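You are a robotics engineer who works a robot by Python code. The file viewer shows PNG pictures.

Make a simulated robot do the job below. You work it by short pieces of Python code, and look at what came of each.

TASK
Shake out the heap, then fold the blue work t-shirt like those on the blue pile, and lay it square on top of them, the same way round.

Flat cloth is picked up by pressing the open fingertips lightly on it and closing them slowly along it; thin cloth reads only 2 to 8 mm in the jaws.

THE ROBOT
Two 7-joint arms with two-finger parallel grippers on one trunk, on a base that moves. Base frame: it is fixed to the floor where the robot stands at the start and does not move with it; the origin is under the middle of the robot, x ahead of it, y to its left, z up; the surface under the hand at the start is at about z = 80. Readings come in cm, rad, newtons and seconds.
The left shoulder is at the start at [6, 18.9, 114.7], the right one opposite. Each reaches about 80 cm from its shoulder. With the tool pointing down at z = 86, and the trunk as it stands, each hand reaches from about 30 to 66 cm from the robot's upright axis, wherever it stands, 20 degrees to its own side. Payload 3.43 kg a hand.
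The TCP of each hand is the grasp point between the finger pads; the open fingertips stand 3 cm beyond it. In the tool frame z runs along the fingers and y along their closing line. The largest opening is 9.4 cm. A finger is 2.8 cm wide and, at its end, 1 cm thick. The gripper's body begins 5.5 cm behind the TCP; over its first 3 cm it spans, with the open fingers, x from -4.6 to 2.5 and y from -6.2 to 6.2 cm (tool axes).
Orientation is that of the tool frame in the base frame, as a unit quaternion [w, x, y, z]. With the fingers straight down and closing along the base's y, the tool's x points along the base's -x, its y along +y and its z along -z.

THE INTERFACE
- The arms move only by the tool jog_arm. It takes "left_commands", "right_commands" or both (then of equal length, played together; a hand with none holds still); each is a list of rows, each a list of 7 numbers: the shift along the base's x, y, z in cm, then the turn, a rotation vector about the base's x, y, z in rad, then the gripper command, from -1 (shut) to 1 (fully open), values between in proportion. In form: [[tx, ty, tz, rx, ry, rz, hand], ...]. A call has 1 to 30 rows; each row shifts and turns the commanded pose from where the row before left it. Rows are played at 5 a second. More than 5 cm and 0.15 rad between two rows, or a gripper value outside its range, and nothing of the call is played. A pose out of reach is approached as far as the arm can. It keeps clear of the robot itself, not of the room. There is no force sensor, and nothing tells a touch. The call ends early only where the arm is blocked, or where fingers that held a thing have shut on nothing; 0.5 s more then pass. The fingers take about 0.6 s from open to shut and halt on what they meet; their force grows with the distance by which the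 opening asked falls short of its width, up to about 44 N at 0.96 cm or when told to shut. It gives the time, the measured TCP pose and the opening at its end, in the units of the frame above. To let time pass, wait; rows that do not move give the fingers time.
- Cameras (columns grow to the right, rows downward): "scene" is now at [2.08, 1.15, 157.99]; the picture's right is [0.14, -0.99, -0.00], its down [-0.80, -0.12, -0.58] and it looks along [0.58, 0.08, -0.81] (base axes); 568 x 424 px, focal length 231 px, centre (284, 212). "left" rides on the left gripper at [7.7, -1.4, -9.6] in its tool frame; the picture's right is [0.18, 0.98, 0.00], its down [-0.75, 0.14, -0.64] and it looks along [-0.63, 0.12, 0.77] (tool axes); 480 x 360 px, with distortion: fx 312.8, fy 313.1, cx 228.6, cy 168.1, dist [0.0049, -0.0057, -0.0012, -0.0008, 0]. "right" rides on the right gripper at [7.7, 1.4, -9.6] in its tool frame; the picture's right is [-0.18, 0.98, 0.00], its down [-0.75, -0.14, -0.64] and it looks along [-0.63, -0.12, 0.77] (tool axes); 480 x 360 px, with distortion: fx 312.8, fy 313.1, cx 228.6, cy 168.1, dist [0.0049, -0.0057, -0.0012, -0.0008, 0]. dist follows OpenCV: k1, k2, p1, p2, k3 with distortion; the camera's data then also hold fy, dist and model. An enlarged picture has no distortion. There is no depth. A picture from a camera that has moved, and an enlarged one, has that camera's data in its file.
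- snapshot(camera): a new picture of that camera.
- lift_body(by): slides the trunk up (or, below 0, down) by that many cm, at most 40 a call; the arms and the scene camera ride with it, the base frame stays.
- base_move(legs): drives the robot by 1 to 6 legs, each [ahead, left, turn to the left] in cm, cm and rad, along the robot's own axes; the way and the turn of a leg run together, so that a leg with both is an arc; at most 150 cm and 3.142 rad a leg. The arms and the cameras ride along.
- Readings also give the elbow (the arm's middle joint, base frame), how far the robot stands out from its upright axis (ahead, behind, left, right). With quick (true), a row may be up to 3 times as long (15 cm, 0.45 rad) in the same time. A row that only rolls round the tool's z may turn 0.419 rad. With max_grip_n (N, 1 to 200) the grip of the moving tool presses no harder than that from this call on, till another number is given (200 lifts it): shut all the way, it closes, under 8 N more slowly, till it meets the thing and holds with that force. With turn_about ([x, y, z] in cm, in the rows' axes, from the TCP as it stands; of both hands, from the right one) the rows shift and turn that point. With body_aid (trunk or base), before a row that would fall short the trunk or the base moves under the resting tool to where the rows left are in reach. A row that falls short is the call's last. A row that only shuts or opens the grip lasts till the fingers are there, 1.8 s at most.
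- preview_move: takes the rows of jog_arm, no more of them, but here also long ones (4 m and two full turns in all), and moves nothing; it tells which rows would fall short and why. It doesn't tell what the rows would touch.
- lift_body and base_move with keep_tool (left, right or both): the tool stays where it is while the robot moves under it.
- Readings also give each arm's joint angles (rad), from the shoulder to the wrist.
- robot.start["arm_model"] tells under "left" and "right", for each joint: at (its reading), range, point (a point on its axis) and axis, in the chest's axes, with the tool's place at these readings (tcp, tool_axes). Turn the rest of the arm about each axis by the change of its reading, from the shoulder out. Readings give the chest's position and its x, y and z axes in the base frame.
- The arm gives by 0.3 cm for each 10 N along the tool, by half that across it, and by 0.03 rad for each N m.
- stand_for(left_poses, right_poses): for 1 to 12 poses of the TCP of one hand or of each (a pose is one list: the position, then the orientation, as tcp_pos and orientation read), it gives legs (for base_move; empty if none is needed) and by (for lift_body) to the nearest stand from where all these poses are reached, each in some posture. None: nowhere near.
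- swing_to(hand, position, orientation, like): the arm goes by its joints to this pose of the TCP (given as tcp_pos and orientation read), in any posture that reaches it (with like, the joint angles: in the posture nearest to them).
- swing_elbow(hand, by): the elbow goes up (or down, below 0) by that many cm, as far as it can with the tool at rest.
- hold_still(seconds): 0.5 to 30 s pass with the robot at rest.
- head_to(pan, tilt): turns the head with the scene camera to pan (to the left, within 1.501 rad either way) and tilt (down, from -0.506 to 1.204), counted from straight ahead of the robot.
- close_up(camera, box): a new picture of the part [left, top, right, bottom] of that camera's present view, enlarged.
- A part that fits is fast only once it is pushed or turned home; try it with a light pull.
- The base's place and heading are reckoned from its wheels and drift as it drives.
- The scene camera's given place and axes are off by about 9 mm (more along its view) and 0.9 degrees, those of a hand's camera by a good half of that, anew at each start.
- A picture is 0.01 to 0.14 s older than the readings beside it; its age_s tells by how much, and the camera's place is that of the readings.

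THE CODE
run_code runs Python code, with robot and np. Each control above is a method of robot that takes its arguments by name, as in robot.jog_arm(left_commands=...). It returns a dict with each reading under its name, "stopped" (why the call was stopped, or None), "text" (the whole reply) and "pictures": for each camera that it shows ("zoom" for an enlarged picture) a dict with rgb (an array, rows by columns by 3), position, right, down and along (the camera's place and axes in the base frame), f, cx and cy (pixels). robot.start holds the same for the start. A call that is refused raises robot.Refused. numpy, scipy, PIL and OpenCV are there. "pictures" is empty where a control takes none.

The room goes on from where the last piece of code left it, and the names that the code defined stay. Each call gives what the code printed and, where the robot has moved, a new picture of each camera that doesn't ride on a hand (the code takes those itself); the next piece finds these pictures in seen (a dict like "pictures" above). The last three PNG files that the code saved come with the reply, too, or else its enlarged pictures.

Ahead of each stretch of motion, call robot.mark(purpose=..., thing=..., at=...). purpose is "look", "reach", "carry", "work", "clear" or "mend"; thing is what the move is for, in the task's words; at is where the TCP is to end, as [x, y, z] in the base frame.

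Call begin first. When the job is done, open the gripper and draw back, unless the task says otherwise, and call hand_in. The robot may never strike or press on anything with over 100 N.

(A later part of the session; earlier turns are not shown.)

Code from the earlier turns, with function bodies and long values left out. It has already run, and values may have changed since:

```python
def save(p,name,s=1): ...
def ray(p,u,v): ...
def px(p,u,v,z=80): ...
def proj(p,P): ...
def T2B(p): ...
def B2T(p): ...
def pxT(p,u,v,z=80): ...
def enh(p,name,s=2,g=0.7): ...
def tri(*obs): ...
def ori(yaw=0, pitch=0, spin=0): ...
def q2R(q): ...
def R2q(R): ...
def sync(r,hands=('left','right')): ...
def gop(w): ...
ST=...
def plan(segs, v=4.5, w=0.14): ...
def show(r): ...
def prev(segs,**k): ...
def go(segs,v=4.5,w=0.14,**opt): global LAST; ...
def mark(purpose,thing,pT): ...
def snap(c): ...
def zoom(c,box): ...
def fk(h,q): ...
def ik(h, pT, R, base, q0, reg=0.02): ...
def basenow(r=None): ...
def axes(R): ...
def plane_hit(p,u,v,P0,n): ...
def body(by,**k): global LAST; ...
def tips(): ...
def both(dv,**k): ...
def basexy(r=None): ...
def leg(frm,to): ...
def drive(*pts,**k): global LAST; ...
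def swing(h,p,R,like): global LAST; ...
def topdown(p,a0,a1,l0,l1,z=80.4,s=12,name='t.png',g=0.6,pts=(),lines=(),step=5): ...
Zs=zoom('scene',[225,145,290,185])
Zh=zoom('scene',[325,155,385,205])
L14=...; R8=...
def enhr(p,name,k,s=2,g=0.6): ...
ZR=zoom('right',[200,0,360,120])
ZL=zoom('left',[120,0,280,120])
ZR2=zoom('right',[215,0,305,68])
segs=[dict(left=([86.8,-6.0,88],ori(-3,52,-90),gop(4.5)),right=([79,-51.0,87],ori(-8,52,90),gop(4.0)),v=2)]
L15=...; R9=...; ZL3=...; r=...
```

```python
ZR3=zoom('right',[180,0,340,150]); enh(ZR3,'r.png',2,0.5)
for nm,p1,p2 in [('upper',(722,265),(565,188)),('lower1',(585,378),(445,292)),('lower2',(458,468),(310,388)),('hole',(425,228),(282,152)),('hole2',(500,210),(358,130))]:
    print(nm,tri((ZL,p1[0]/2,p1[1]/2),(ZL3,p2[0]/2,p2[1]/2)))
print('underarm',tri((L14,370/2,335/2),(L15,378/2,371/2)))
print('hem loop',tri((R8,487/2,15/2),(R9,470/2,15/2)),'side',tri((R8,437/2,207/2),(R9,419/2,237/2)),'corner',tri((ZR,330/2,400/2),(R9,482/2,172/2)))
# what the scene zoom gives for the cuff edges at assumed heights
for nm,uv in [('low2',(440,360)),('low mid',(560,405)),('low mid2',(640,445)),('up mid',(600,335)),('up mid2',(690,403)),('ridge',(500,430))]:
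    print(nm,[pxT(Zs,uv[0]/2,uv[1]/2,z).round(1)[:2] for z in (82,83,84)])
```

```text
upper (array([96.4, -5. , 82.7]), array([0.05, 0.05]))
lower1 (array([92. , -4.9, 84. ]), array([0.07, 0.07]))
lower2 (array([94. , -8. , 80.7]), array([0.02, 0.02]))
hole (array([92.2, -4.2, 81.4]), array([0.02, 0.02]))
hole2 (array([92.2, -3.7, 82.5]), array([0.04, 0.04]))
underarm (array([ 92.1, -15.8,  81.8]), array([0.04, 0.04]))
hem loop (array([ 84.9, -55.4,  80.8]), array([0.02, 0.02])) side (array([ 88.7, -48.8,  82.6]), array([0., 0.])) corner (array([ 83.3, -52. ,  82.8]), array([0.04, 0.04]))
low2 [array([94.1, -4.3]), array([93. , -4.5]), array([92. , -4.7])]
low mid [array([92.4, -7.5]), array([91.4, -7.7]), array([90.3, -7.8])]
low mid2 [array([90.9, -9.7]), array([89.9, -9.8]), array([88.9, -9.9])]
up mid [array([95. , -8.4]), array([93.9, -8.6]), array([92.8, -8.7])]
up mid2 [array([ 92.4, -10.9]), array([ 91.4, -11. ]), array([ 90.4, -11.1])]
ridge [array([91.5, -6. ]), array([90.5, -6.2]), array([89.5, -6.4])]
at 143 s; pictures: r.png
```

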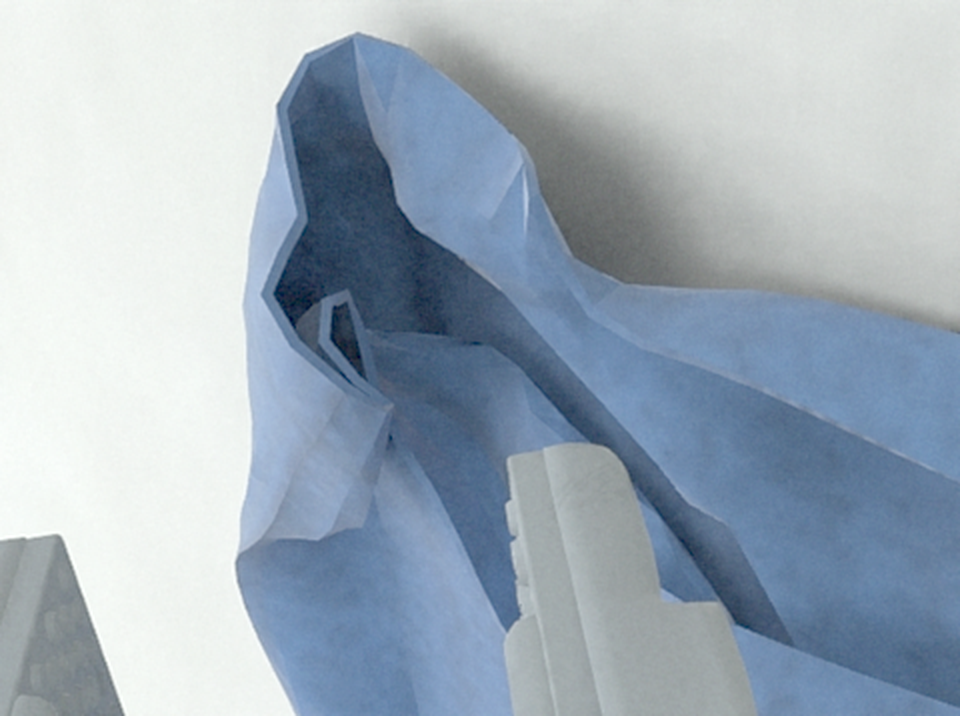

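```python
def from_lower_tip(tip,R,w):
    x,y,z=axes(R); yu=y if y[2]>0 else -y
    return np.array(tip,float)-3*z+w/2*yu
RL=ori(-18,52,-90); RR=ori(-12,52,90)
segs=[dict(left=(from_lower_tip([92.8,-5.3,85],RL,4),RL,gop(4)),right=(from_lower_tip([81,-50.3,82.4],RR,4),RR,gop(4)),v=2),
      dict(left=(from_lower_tip([94.3,-5.8,82.3],RL,4),),right=(from_lower_tip([82.6,-50.7,81.8],RR,4),),v=1.2),
      dict(left=(from_lower_tip([96.9,-6.6,81.5],RL,4),),right=(from_lower_tip([85.5,-51.4,81.4],RR,4),),v=1.0)]
r=prev(segs)
if 'every row' in r['text']:
    mark('reach','far sleeve and far hem corner of the blue work t-shirt',segs[-1]['left'][0])
    r=go(segs)
    R9=snap('right'); L15=snap('left')
    enh(L15,'l.png',2,0.55); enh(R9,'r.png',2,0.55)
```

```text
10 rows: every row is in reach
left T [95.95 -6.3  84.93] err [ 0.13 -0.05  0.01] rot err 0.005 open 4.15 q [ 0.04  1.44  0.09  0.77 -1.44 -0.28 -0.36]
right T [ 84.49 -51.21  84.78] err [ 0.1  -0.05 -0.04] rot err 0.006 open 4.15 q [ 0.15  0.74  1.08  0.76  0.16 -0.34 -1.68]
base T [ 20.3 -22.9] hd 0.004 chest z 113.94 t 145.8 stopped None
at 146 s; pictures: scene, l.png, r.png
```

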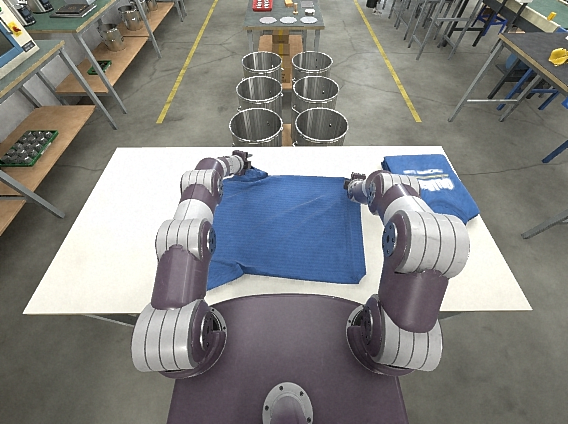

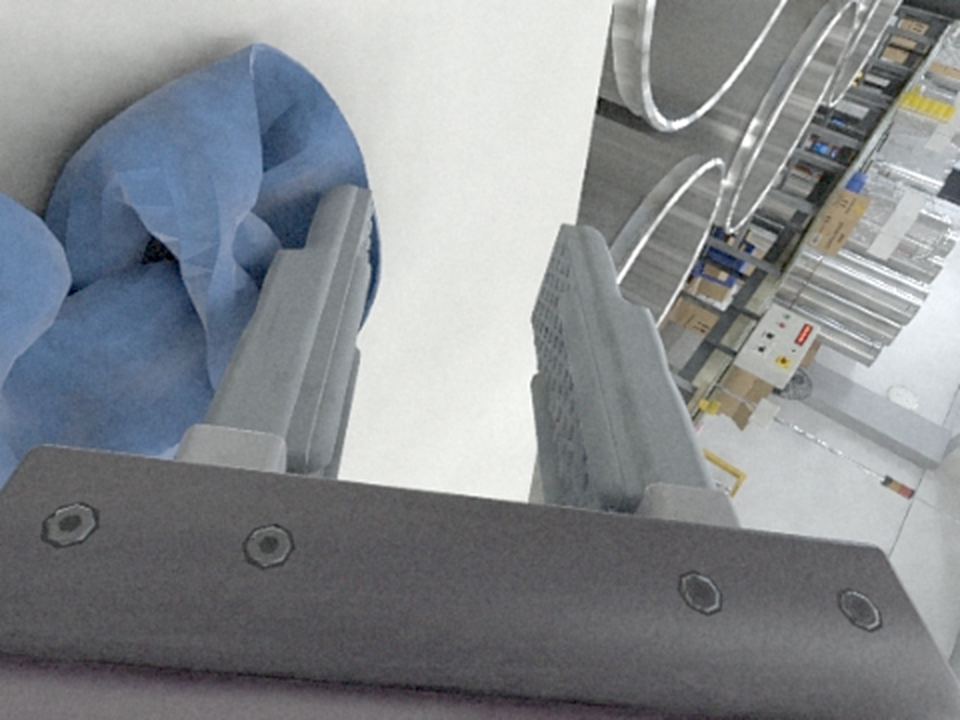

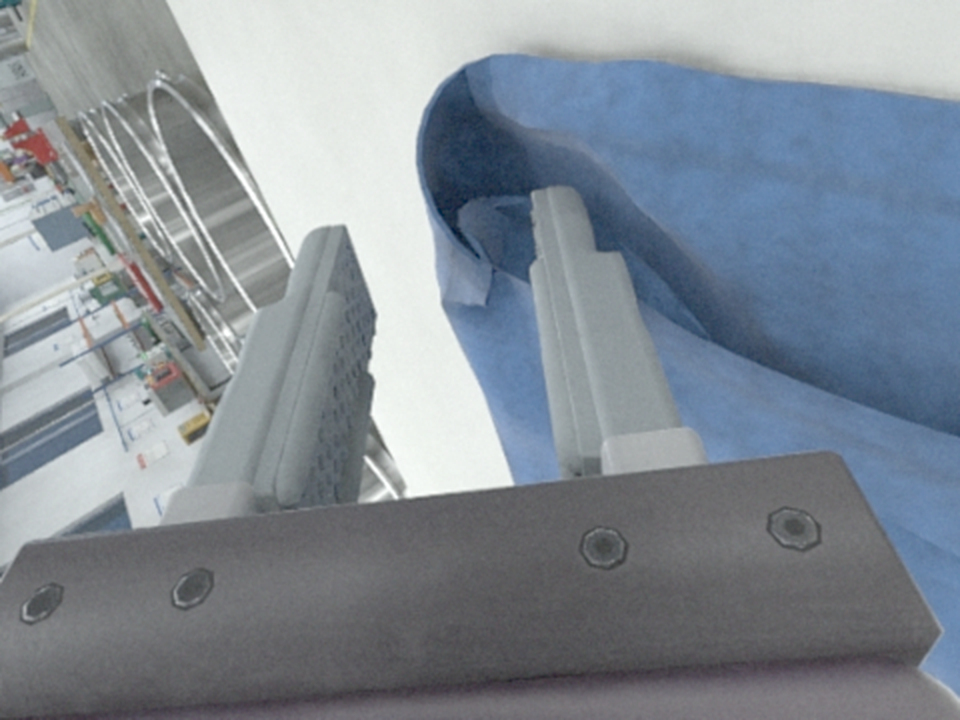

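```python
def tool_hit(h,p,u,v,axis,val):
    R=q2R(LAST[h+'_orientation']); o=R.inv().apply(np.array(p['position'])-np.array(LAST[h+'_tcp_pos'])); d=R.inv().apply(ray(p,u,v))
    P=o+d*(val-o[axis])/d[axis]; return P.round(2), B2T(R.apply(P)+LAST[h+'_tcp_pos']).round(1)
for z in (1,3,5): print('R corner',tool_hit('right',R9,488/2,270/2,2,z),'L edge',tool_hit('left',L15,379/2,260/2,2,z))
ZR4=zoom('right',[180,20,360,190]); enh(ZR4,'r.png',2,0.5)
ZL4=zoom('left',[60,10,260,200]); enh(ZL4,'l.png',2,0.5)
Zs2=zoom('scene',[215,148,385,290]); enh(Zs2,'z.png',2,0.55)
```

```text
R corner (array([0.39, 0.67, 1.  ]), array([ 84.8, -51.7,  83.6])) L edge (array([ 0.5 , -1.58,  1.  ]), array([95.9, -5.8, 83.1]))
R corner (array([-0.94,  0.53,  3.  ]), array([ 86.7, -50.7,  82.5])) L edge (array([-0.84, -1.64,  3.  ]), array([97. , -7.5, 81.8]))
R corner (array([-2.28,  0.4 ,  5.  ]), array([ 88.6, -49.8,  81.4])) L edge (array([-2.17, -1.69,  5.  ]), array([98. , -9.2, 80.5]))
at 146 s; pictures: r.png, l.png, z.png
```

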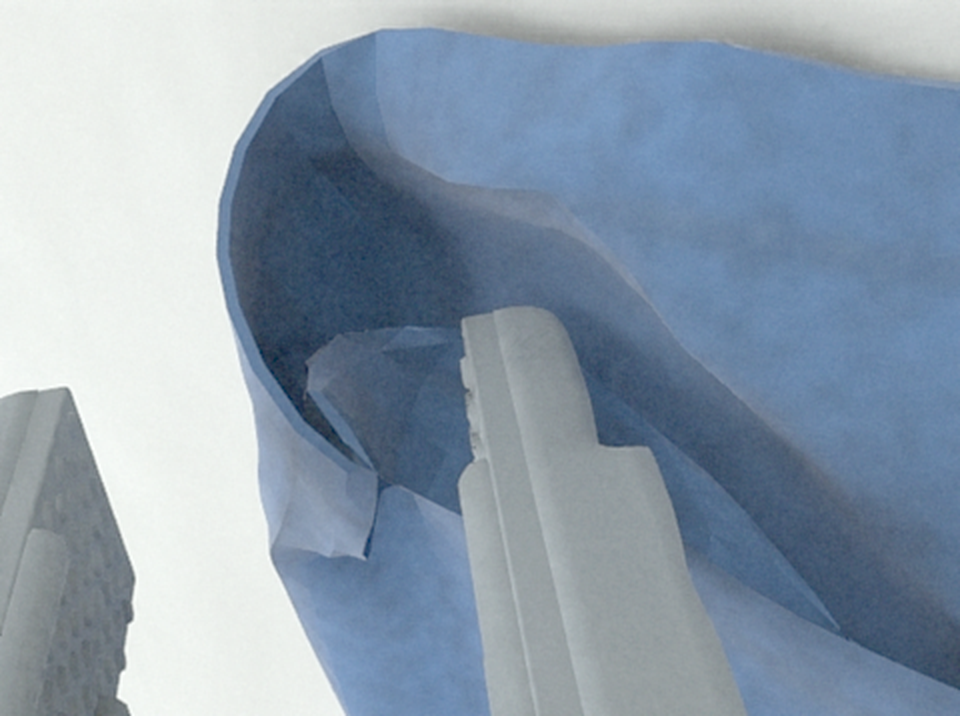

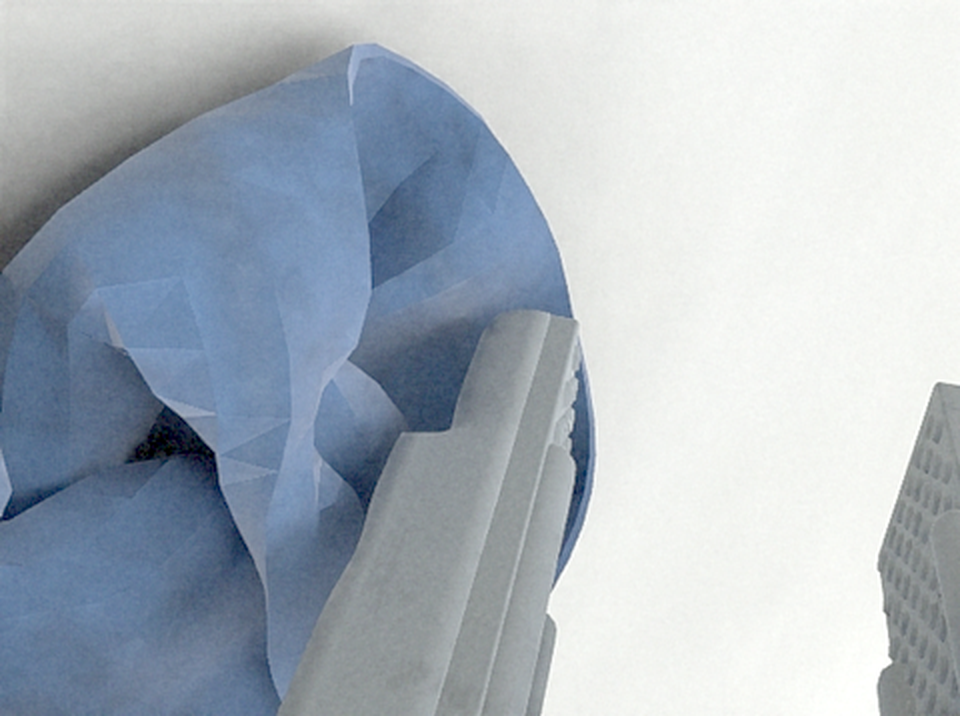

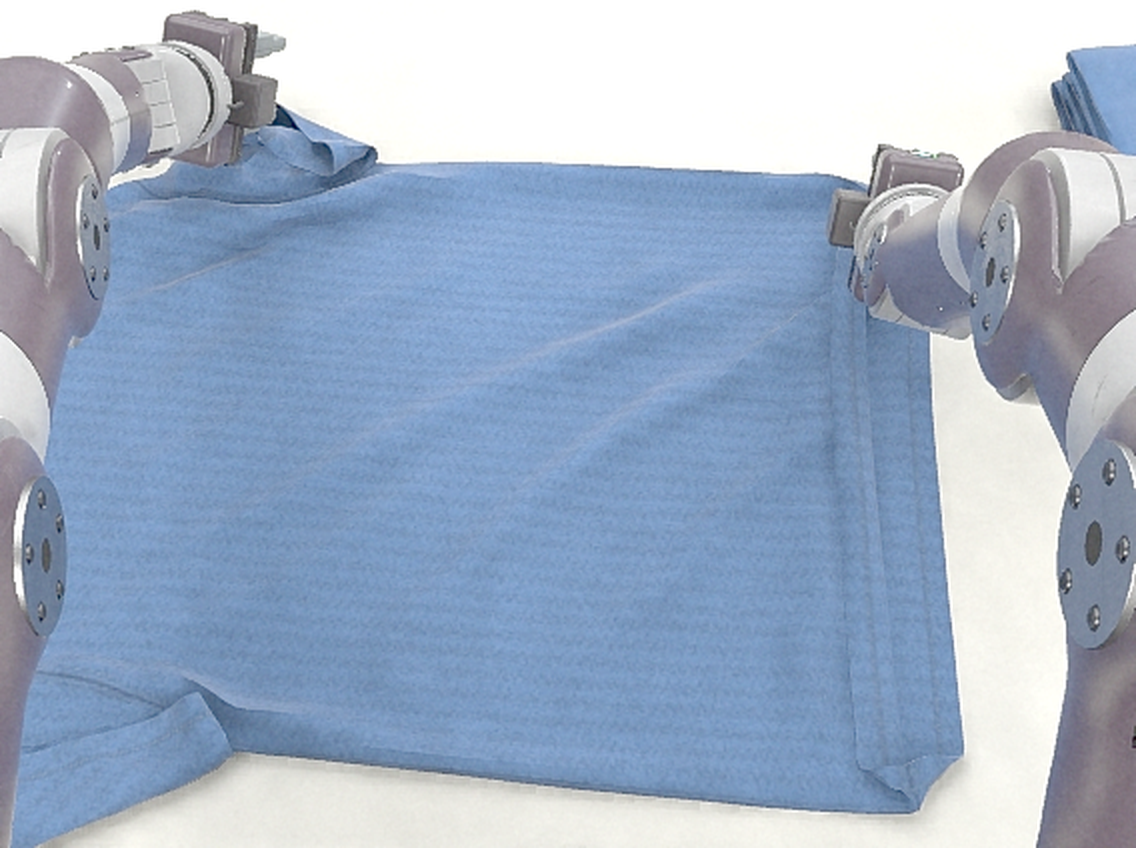

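```python
print([pxT(L15,255/2,45/2,z).round(1) for z in (81,82)],pxT(L15,50/2,215/2,80.8).round(1))
RL2=ori(-15,48,0)
pl=ST['left']['p'].copy()
segs=[dict(left=(pl+[-1,0.5,3.5],None,None),right=(from_lower_tip([88.5,-53.6,81.3],RR,4),None,None),v=1.3),
      dict(left=([93.5,-4.5,89],ori(-16,50,-50),gop(5)),right=(from_lower_tip([91.5,-56,81.3],RR,4),None,None),v=1.3),
      dict(left=([92,-3.5,88],RL2,gop(5.5)),right=([86,-55,90],ori(-12,45,45),gop(5)),v=2)]
r=prev(segs)
if 'every row' in r['text']:
    mark('mend','far hem corner and far sleeve of the blue work t-shirt',[86,-55,90])
    r=go(segs)
    R9=snap('right'); L15=snap('left')
    enh(L15,'l.png',2,0.55); enh(R9,'r.png',2,0.55)
    Zs2=zoom('scene',[215,148,385,290]); enh(Zs2,'z.png',2,0.55)
```

```text
[array([95.8, -1.9, 81. ]), array([95.2, -1.3, 82. ])] [91.8 -2.8 80.8]
16 rows: every row is in reach
left T [92.08 -3.64 88.15] err [ 0.08 -0.14  0.15] rot err 0.006 open 5.45 q [ 0.08  1.26 -0.02  1.21 -1.16 -0.28  0.9 ]
right T [ 86.12 -55.03  89.96] err [ 0.12 -0.03 -0.04] rot err 0.004 open 5.04 q [ 0.22  0.64  1.12  0.56  0.22  0.04 -1.  ]
base T [ 20.3 -22.9] hd 0.004 chest z 113.97 t 149.7 stopped None
at 150 s; pictures: scene, l.png, r.png, z.png
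```

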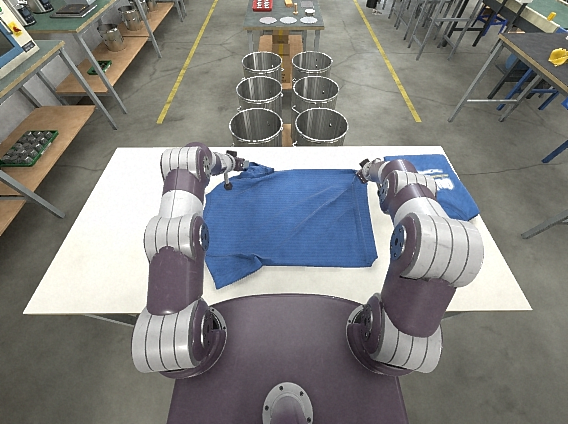

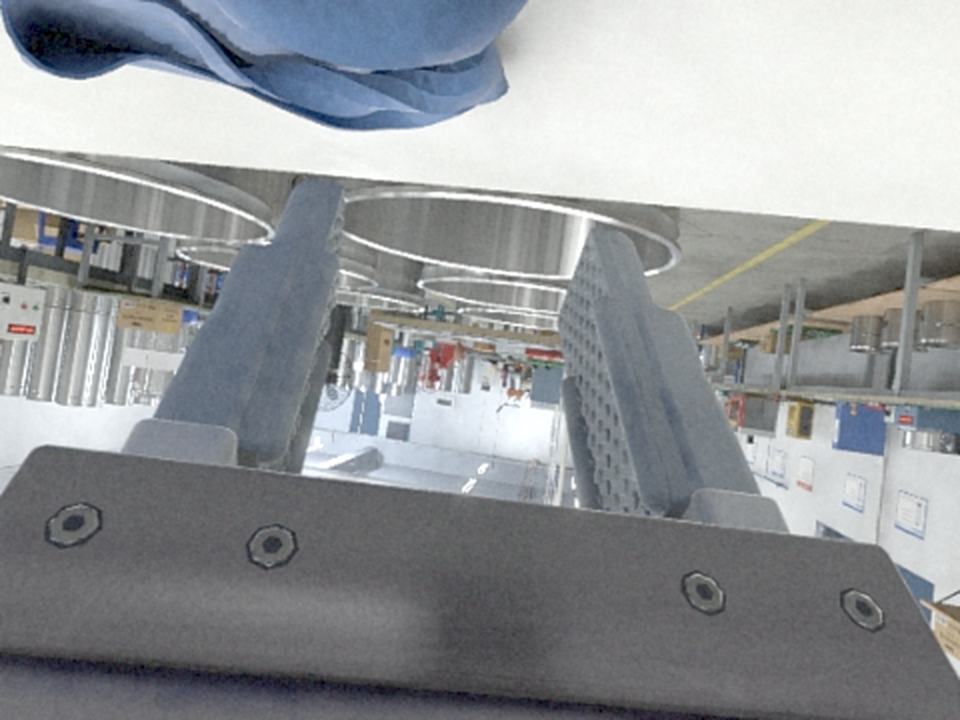

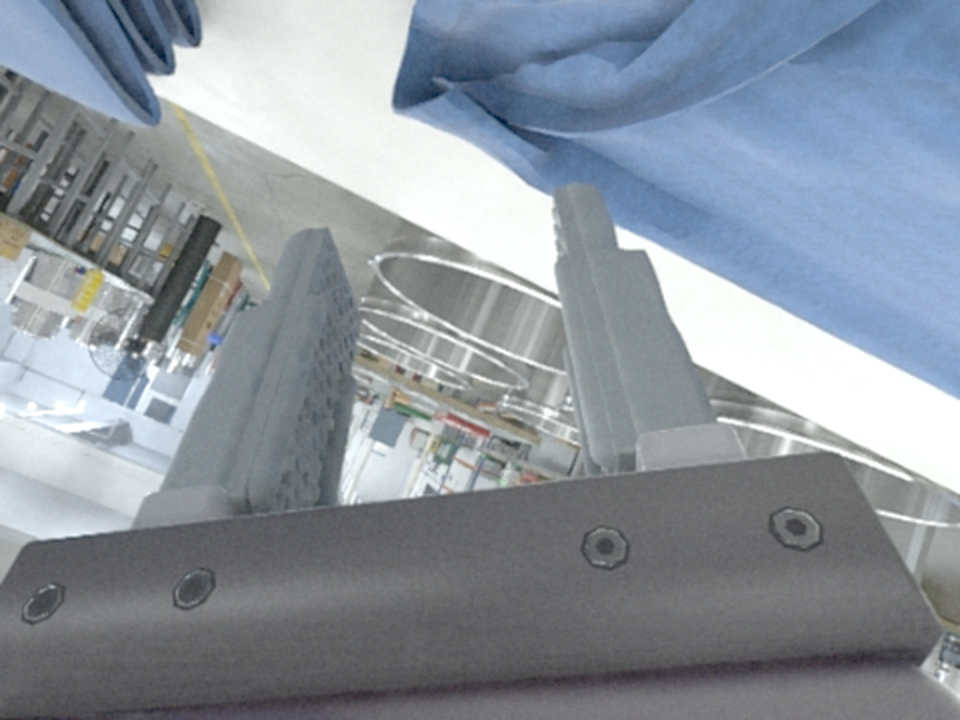

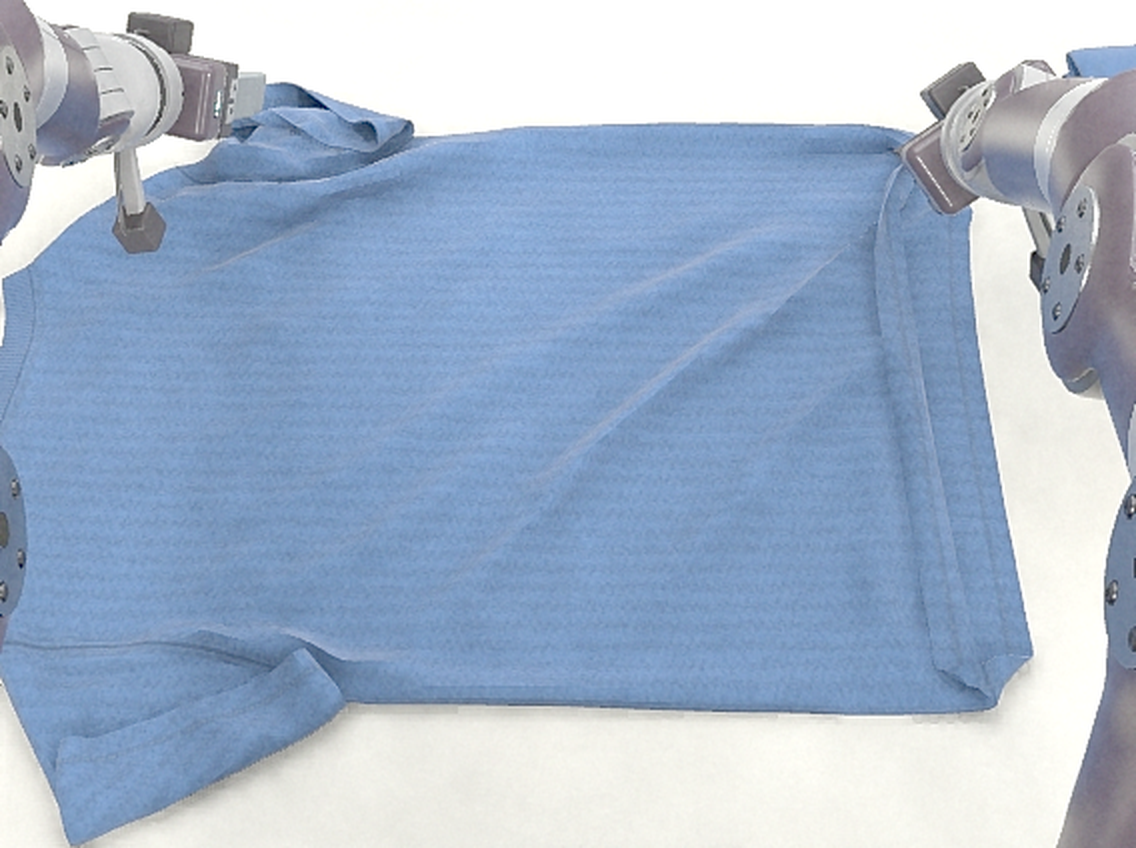

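```python
ZO=zoom('scene',[190,145,390,295])
topdown(ZO,38,112,-64,20,s=13)
segs=[dict(left=([72,-33,92],ori(-35,20,35),-1),right=([73,-52,92],ori(0,0,0),-1))]
r=prev(segs)
```

```text
8 rows: left hand would fall short: row 6, 7, 8 (row 6: joint 7 at its end (1 is at the shoulder); short by 3.7 cm and 0.07 rad; another posture of the arm reaches the last pose; with body_aid the robot looks for a place from which the rows are in reach)
right hand would fall short: row 4, 5, 6, 7, 8 (row 4: joint 7 at its end (1 is at the shoulder); short by 1.5 cm and 0.122 rad; another posture of the arm reaches the last pose; with body_aid the robot looks for a place from which the rows are in reach)
at 150 s; pictures: scene, t.png
```

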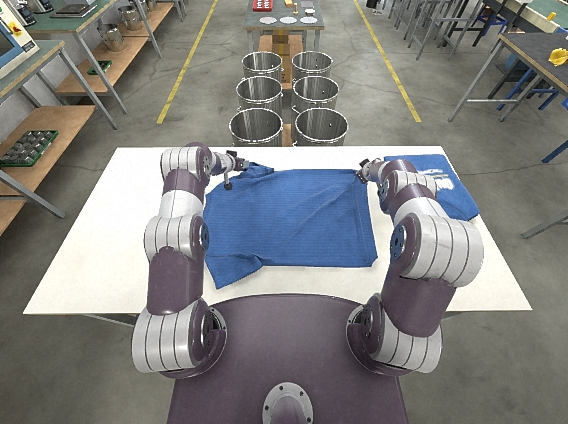

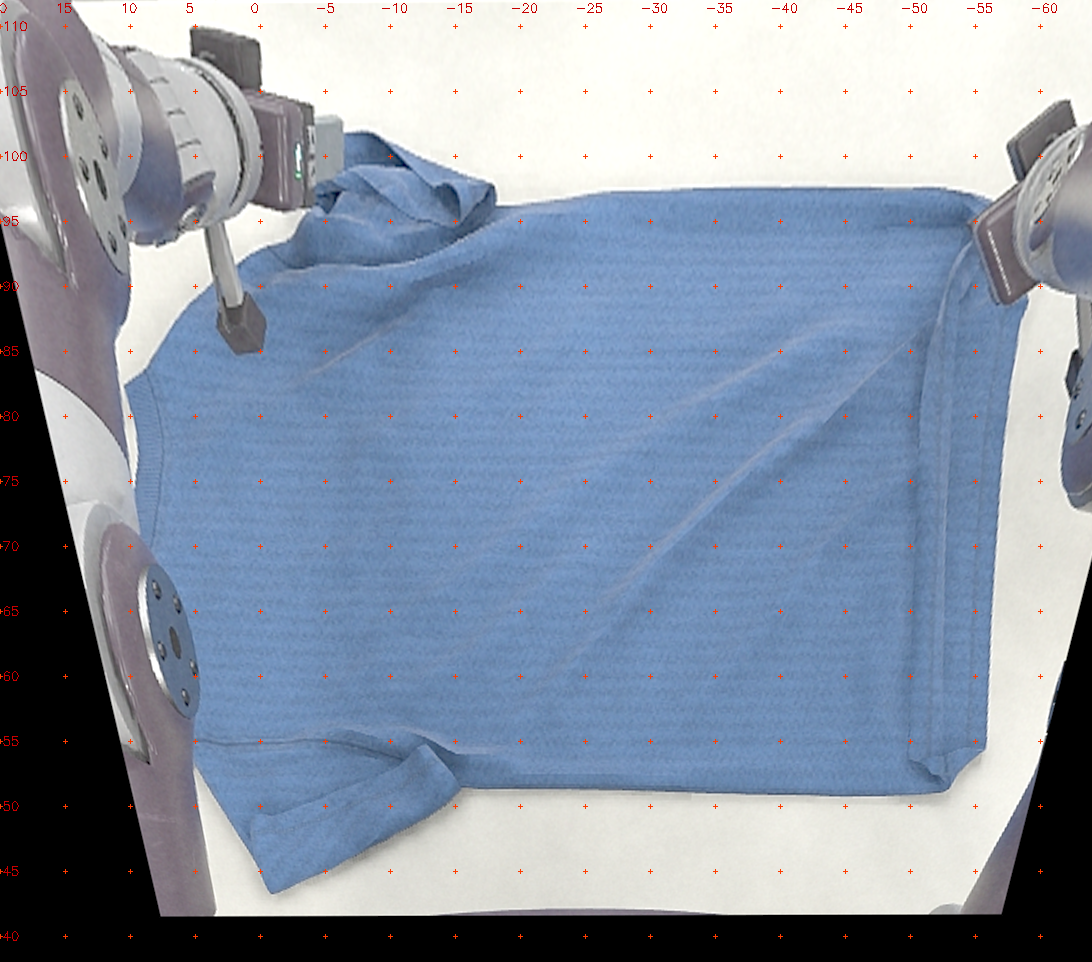

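```python
def ok(segs,**k):
    kw,st=plan(segs,**k)
    if len(st)>30: kw,st=plan([{**s,'n':1,'v':400,'w':3} for s in segs])
    t=robot.preview_move(**kw)['text']; return ('every row' in t),t[:160]
print(ok([dict(right=([83,-55,92],ori(-12,15,20),-1)),dict(right=([73,-51,89],ori(0,0,0),-1))]))
for y0,p0 in [(3,48),(0,55),(3,55),(6,50),(0,45),(10,45)]:
    print(y0,p0,ok([dict(left=([90,-3.5,91],ori(y0,p0,0),-1)),dict(left=([85,-5,92],ori(0,18,0),-1)),dict(left=([70,-33,90],ori(-35,15,35),-1))]))
```

```text
(False, "right hand would fall short: row 2, 3, 4, 5 (row 2: the arm can't take that pose from this posture; short by 0.6 cm and 0.105 rad; another posture of the arm re")
3 48 (True, 'every row is in reach')
0 55 (True, 'every row is in reach')
3 55 (True, 'every row is in reach')
6 50 (True, 'every row is in reach')
0 45 (True, 'every row is in reach')
10 45 (False, 'left hand would fall short: row 7, 8 (row 7: joint 5 at its end (1 is at the shoulder); short by 1.1 cm and 0.105 rad; another posture of the arm reaches the la')
at 150 s; pictures: scene
```

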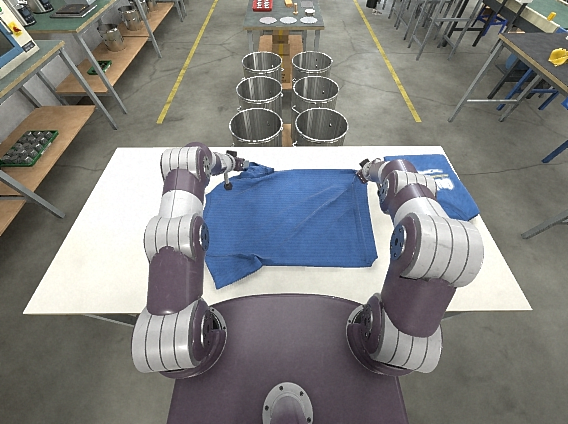

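```python
for p1,o1 in [([86,-55,94],ori(-12,42,40)),([86,-55,95],ori(-12,35,35)),([85,-55,95],ori(-12,45,30))]:
    segs=[dict(left=([90,-3.5,91],ori(0,48,0),gop(2)),right=(p1,o1,gop(2))),
          dict(left=([85,-5,92],ori(0,18,0),-1),right=([81,-54,95],ori(-12,12,15),-1)),
          dict(left=([70,-33,89],ori(-35,15,35),-1),right=([71,-50.5,88],ori(0,0,0),-1))]
    g_,t=ok(segs); print(t)
    if g_: break
if g_:
    mark('mend','turned-over hem of the blue work t-shirt',[71,-50.5,88])
    r=go(segs)
    R9=snap('right'); enh(R9,'r.png',2,0.55)
    topdown(R9,60,95,-65,-35,z=80.8,s=25,step=2)
```

```text
every row is in reach
left T [ 70.13 -33.08  89.04] err [ 0.13 -0.08  0.04] rot err 0.004 open 0.0 q [-0.59  0.81  0.35  1.29  0.01  0.42  0.57]
right T [ 71.12 -50.63  87.98] err [ 0.12 -0.13 -0.02] rot err 0.000 open 0.0 q [ 0.2   0.64  0.67  1.15  0.    0.69 -0.2 ]
base T [ 20.3 -22.9] hd 0.004 chest z 113.65 t 153.7 stopped None
at 154 s; pictures: scene, r.png, t.png
```

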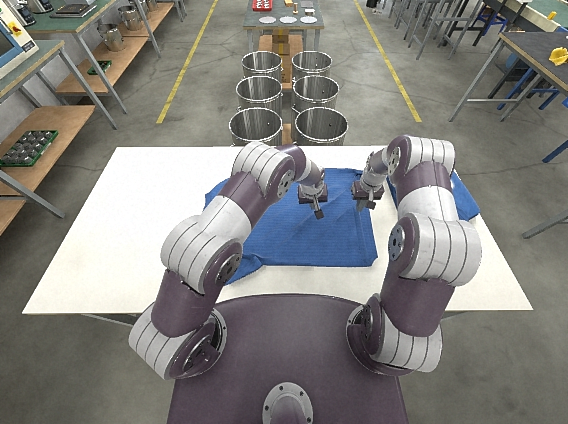

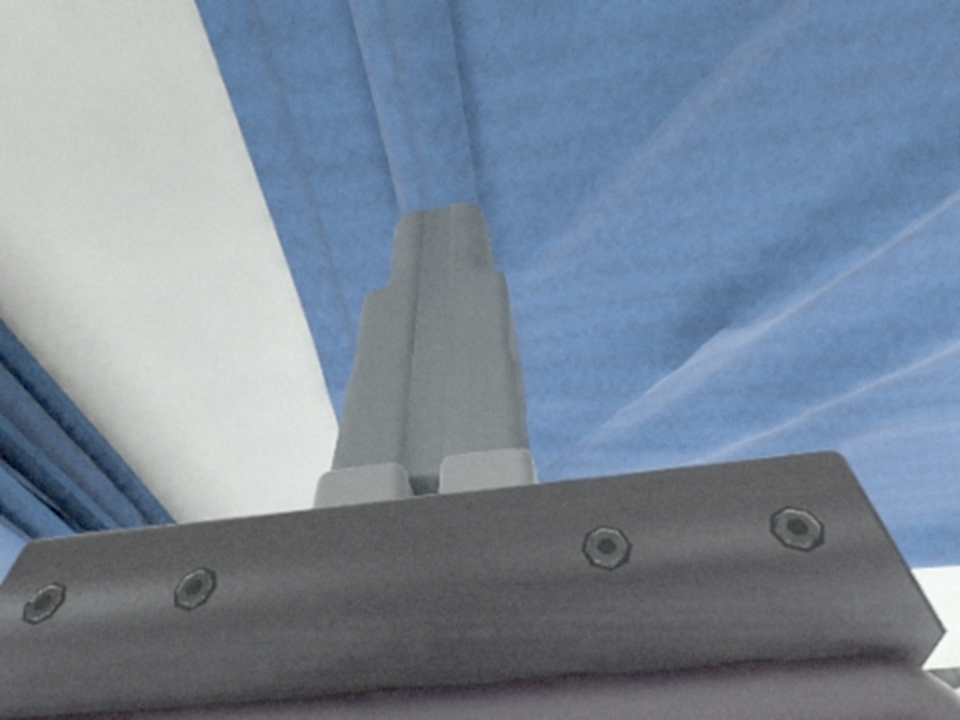

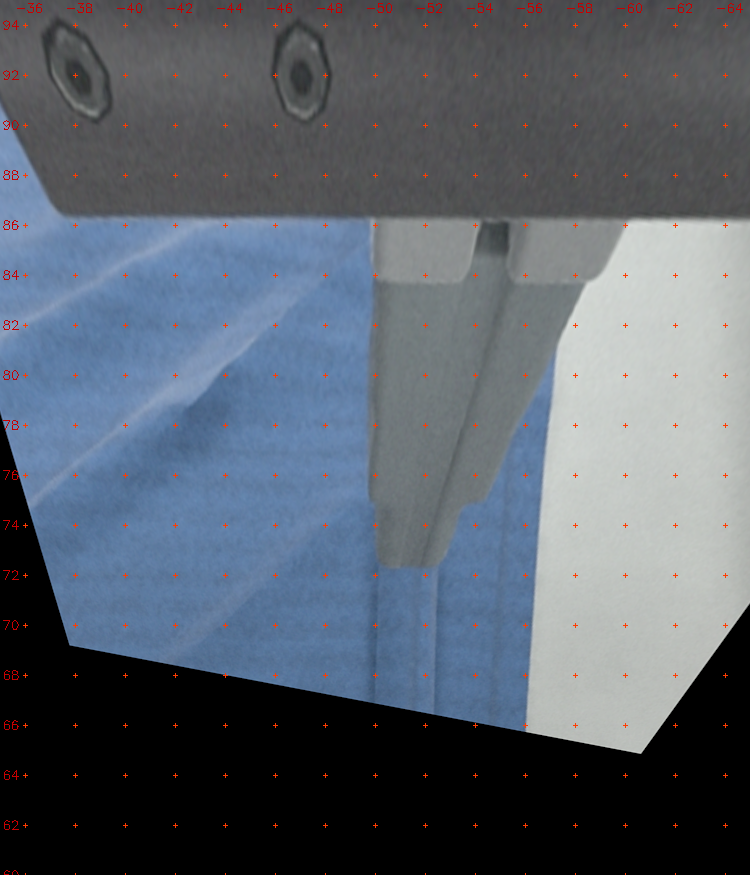

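```python
r=go([dict(left=([70,-33,84.2],None,None),right=([71,-48.3,84.4],None,None),v=2.5),dict(left=([70,-33,83.3],None,None),right=([71,-48.3,83.6],None,None),v=0.5)])
R10=snap('right')
r=go([dict(right=([71,-57.5,83.6],None,None),v=1.3),dict(right=([70,-58,88],None,None),v=2.5)])
R11=snap('right'); 
enh({'rgb':np.hstack([R10['rgb'],R11['rgb']])},'r.png',2,0.55)
ZO=zoom('scene',[290,160,400,280]); enh(ZO,'z.png',2,0.55)
```

```text
left T [ 70.11 -33.06  83.31] err [ 0.11 -0.06  0.01] rot err 0.005 open 0.0 q [-0.59  0.94  0.38  1.22  0.01  0.34  0.57]
right T [ 71.13 -48.44  83.48] err [ 0.13 -0.14 -0.12] rot err 0.002 open 0.0 q [ 0.15  0.74  0.69  1.11  0.    0.61 -0.15]
base T [ 20.3 -22.9] hd 0.004 chest z 113.65 t 155.0 stopped None
left T [ 70.11 -33.1   83.31] err [ 0.11 -0.1   0.01] rot err 0.004 open 0.0 q [-0.59  0.94  0.38  1.22  0.01  0.34  0.57]
right T [ 70.11 -58.12  87.96] err [ 0.11 -0.12 -0.04] rot err 0.002 open 0.0 q [ 0.36  0.68  0.63  1.12  0.    0.71 -0.36]
base T [ 20.3 -22.9] hd 0.004 chest z 113.64 t 157.5 stopped None
at 158 s; pictures: scene, r.png, z.png
```

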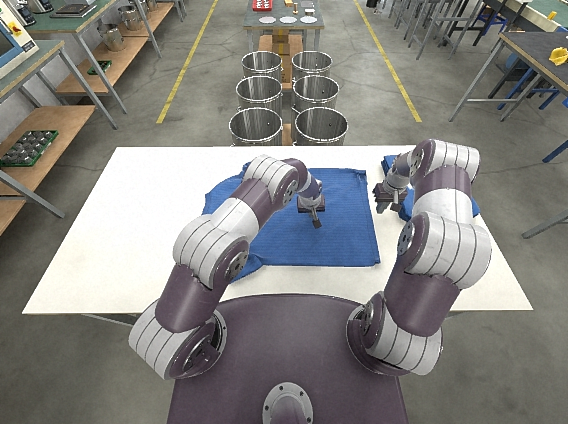

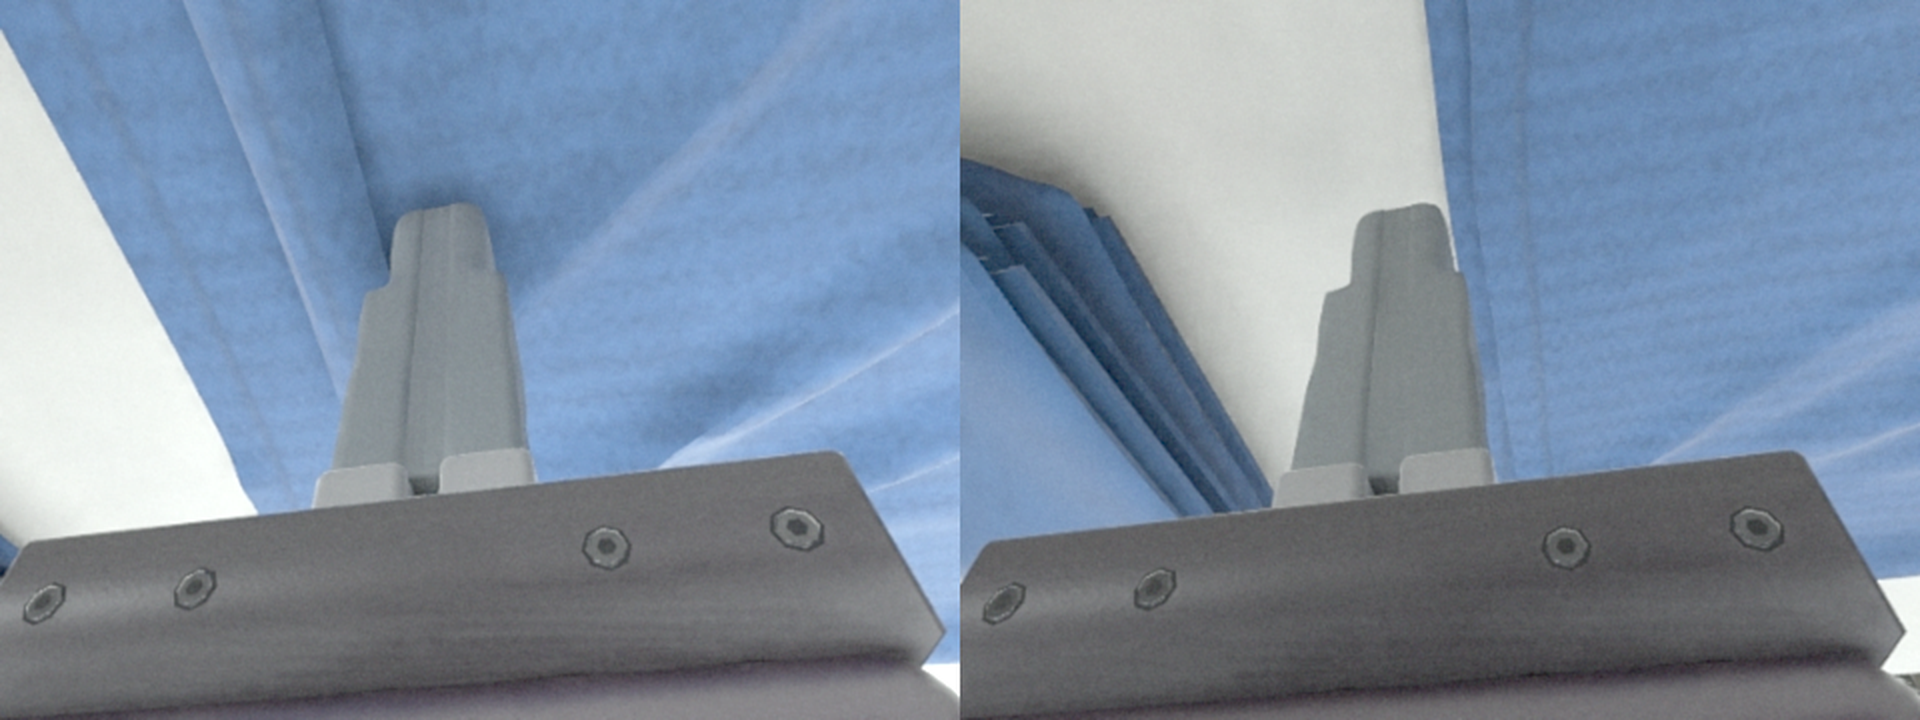

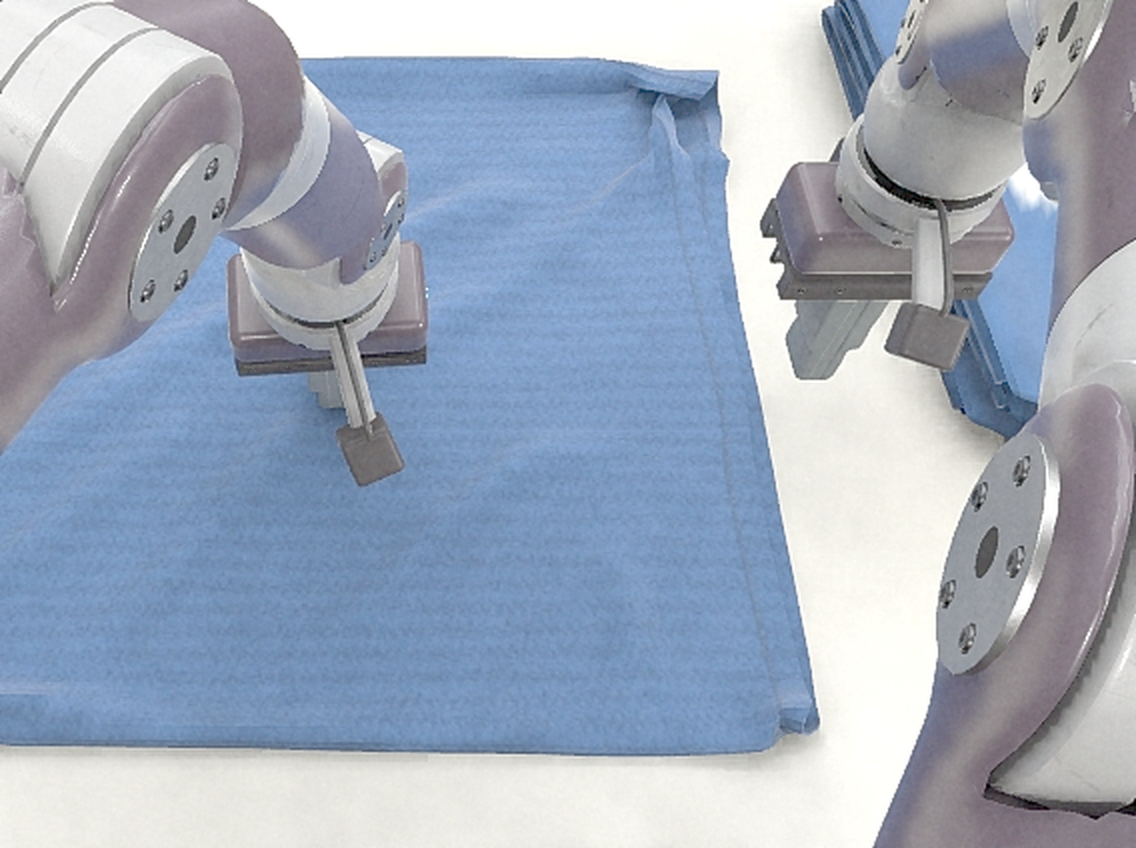

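```python
mark('mend','turned-over near cuff of the blue work t-shirt',[53.5,-4,90])
segs=[dict(left=([70,-32,88],None,None),right=([70,-57,90],None,None)),dict(left=([62,2,92],ori(-55,0,0),None),right=([66,-48,93],ori(0,0,0),None))]
print(ok(segs)); r=go(segs)
r=drive((10,-26,0))
ZO=zoom('scene',[170,135,380,293]); topdown(ZO,36,108,-64,20,s=13)
L16=snap('left'); enh(L16,'l.png',2,0.55)
```

```text
(True, 'every row is in reach')
left T [62.09  1.95 92.1 ] err [ 0.09 -0.05  0.1 ] rot err 0.005 open 0.0 q [ 0.16  0.39  0.57  1.72  0.01  0.46 -1.13]
right T [ 66.2  -48.16  93.02] err [ 0.2  -0.16  0.02] rot err 0.002 open 0.0 q [ 0.16  0.36  0.75  1.4  -0.    0.64 -0.16]
base T [ 20.3 -22.9] hd 0.004 chest z 114.34 t 160.1 stopped None
left T [51.7  -1.19 92.16] err [0. 0. 0.] rot err 0.000 open 0.0 q [ 0.16  0.39  0.57  1.73  0.    0.46 -1.12]
right T [ 55.69 -51.27  93.09] err [0. 0. 0.] rot err 0.000 open 0.0 q [ 0.16  0.36  0.75  1.4   0.    0.64 -0.16]
base T [  9.9 -25.8] hd 0.001 chest z 114.34 t 161.7 stopped None
stands out [50.0, 26.0, 33.0, 30.0]
at 162 s; pictures: scene, t.png, l.png
```

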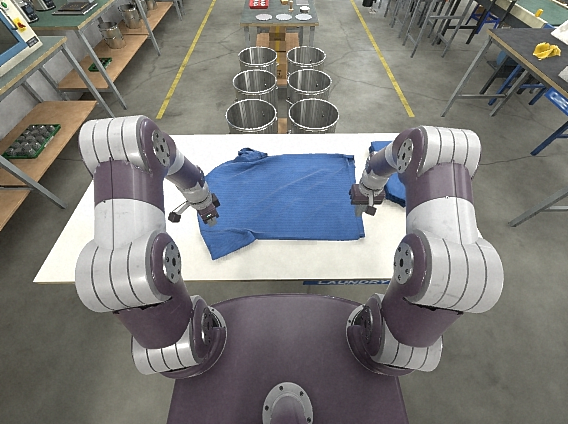

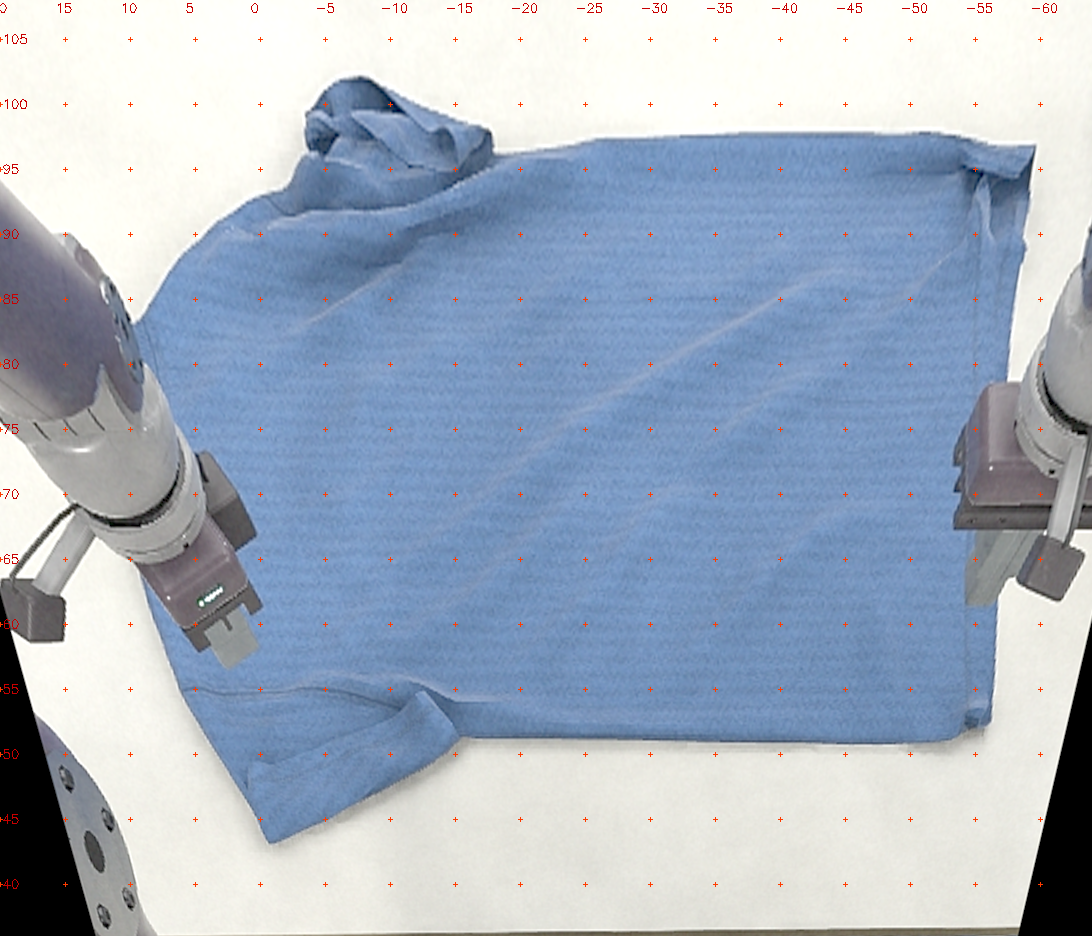

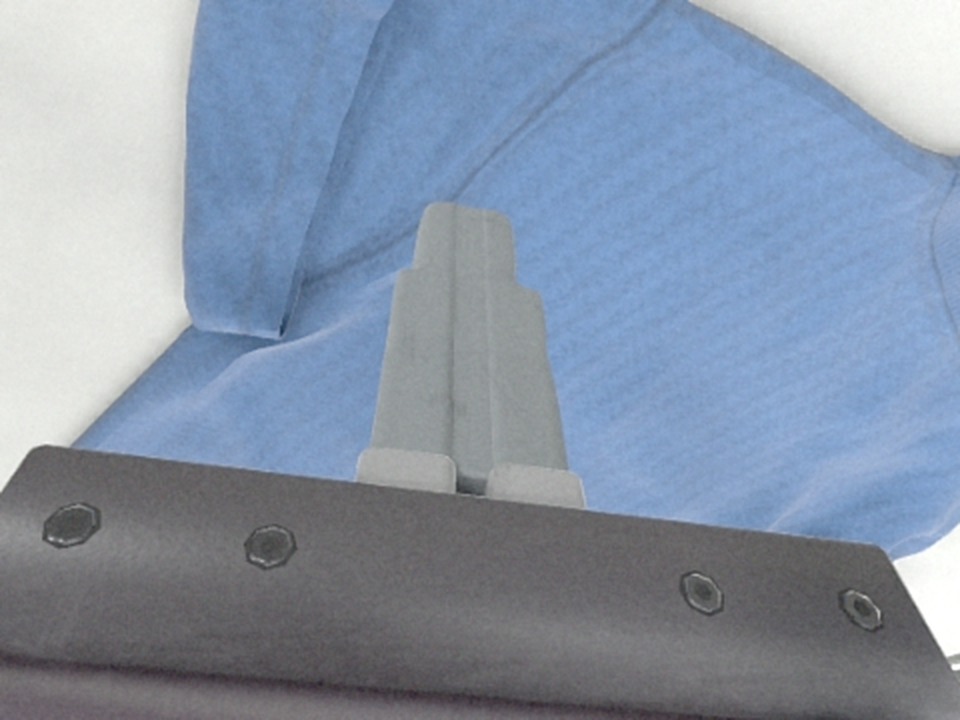

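```python
print(pxT(L16,283/2,337/2,81.5),pxT(L16,340/2,130/2,81.2),pxT(L16,186/2,130/2,81))
segs=[dict(left=([53.4,-3.6,87],ori(-60,0,0),None),right=([63,-21,88],ori(20,10,-20),None)),
      dict(left=([53.4,-3.6,83.5],None,None),right=([63,-21,83.25],None,None),v=1.6),
      dict(left=([41.0,-10.5,83.5],None,None),v=1.5),
      dict(left=([42,-6,90],ori(-60,0,0),gop(4.5)),right=([62,-24,88],None,None),v=2.5),
      dict(right=([52,-52.5,90],ori(60,0,0),gop(4.5)))]
g_,t=ok(segs); print(t)
if g_:
    r=go(segs)
    ZO=zoom('scene',[170,135,380,293]); topdown(ZO,34,106,-64,20,s=13)
    L16=snap('left'); R12=snap('right'); enh({'rgb':np.hstack([L16['rgb'],R12['rgb']])},'r.png',2,0.55)
```

```text
[ 53.32611977 -13.0866954   81.5       ] [49.39178978 -4.39346575 81.2       ] [45.74764502 -8.218716   81.        ]
every row is in reach
left T [42.03 -6.11 89.94] err [ 0.03 -0.11 -0.06] rot err 0.003 open 4.54 q [ 0.03  0.18  0.74  2.04  0.01  0.18 -1.09]
right T [ 52.07 -52.58  89.91] err [ 0.07 -0.08 -0.09] rot err 0.003 open 4.46 q [ 0.22  0.33  0.79  1.52  0.    0.49 -1.27]
base T [  9.9 -25.8] hd 0.001 chest z 113.97 t 170.1 stopped None
at 170 s; pictures: scene, t.png, r.png
```

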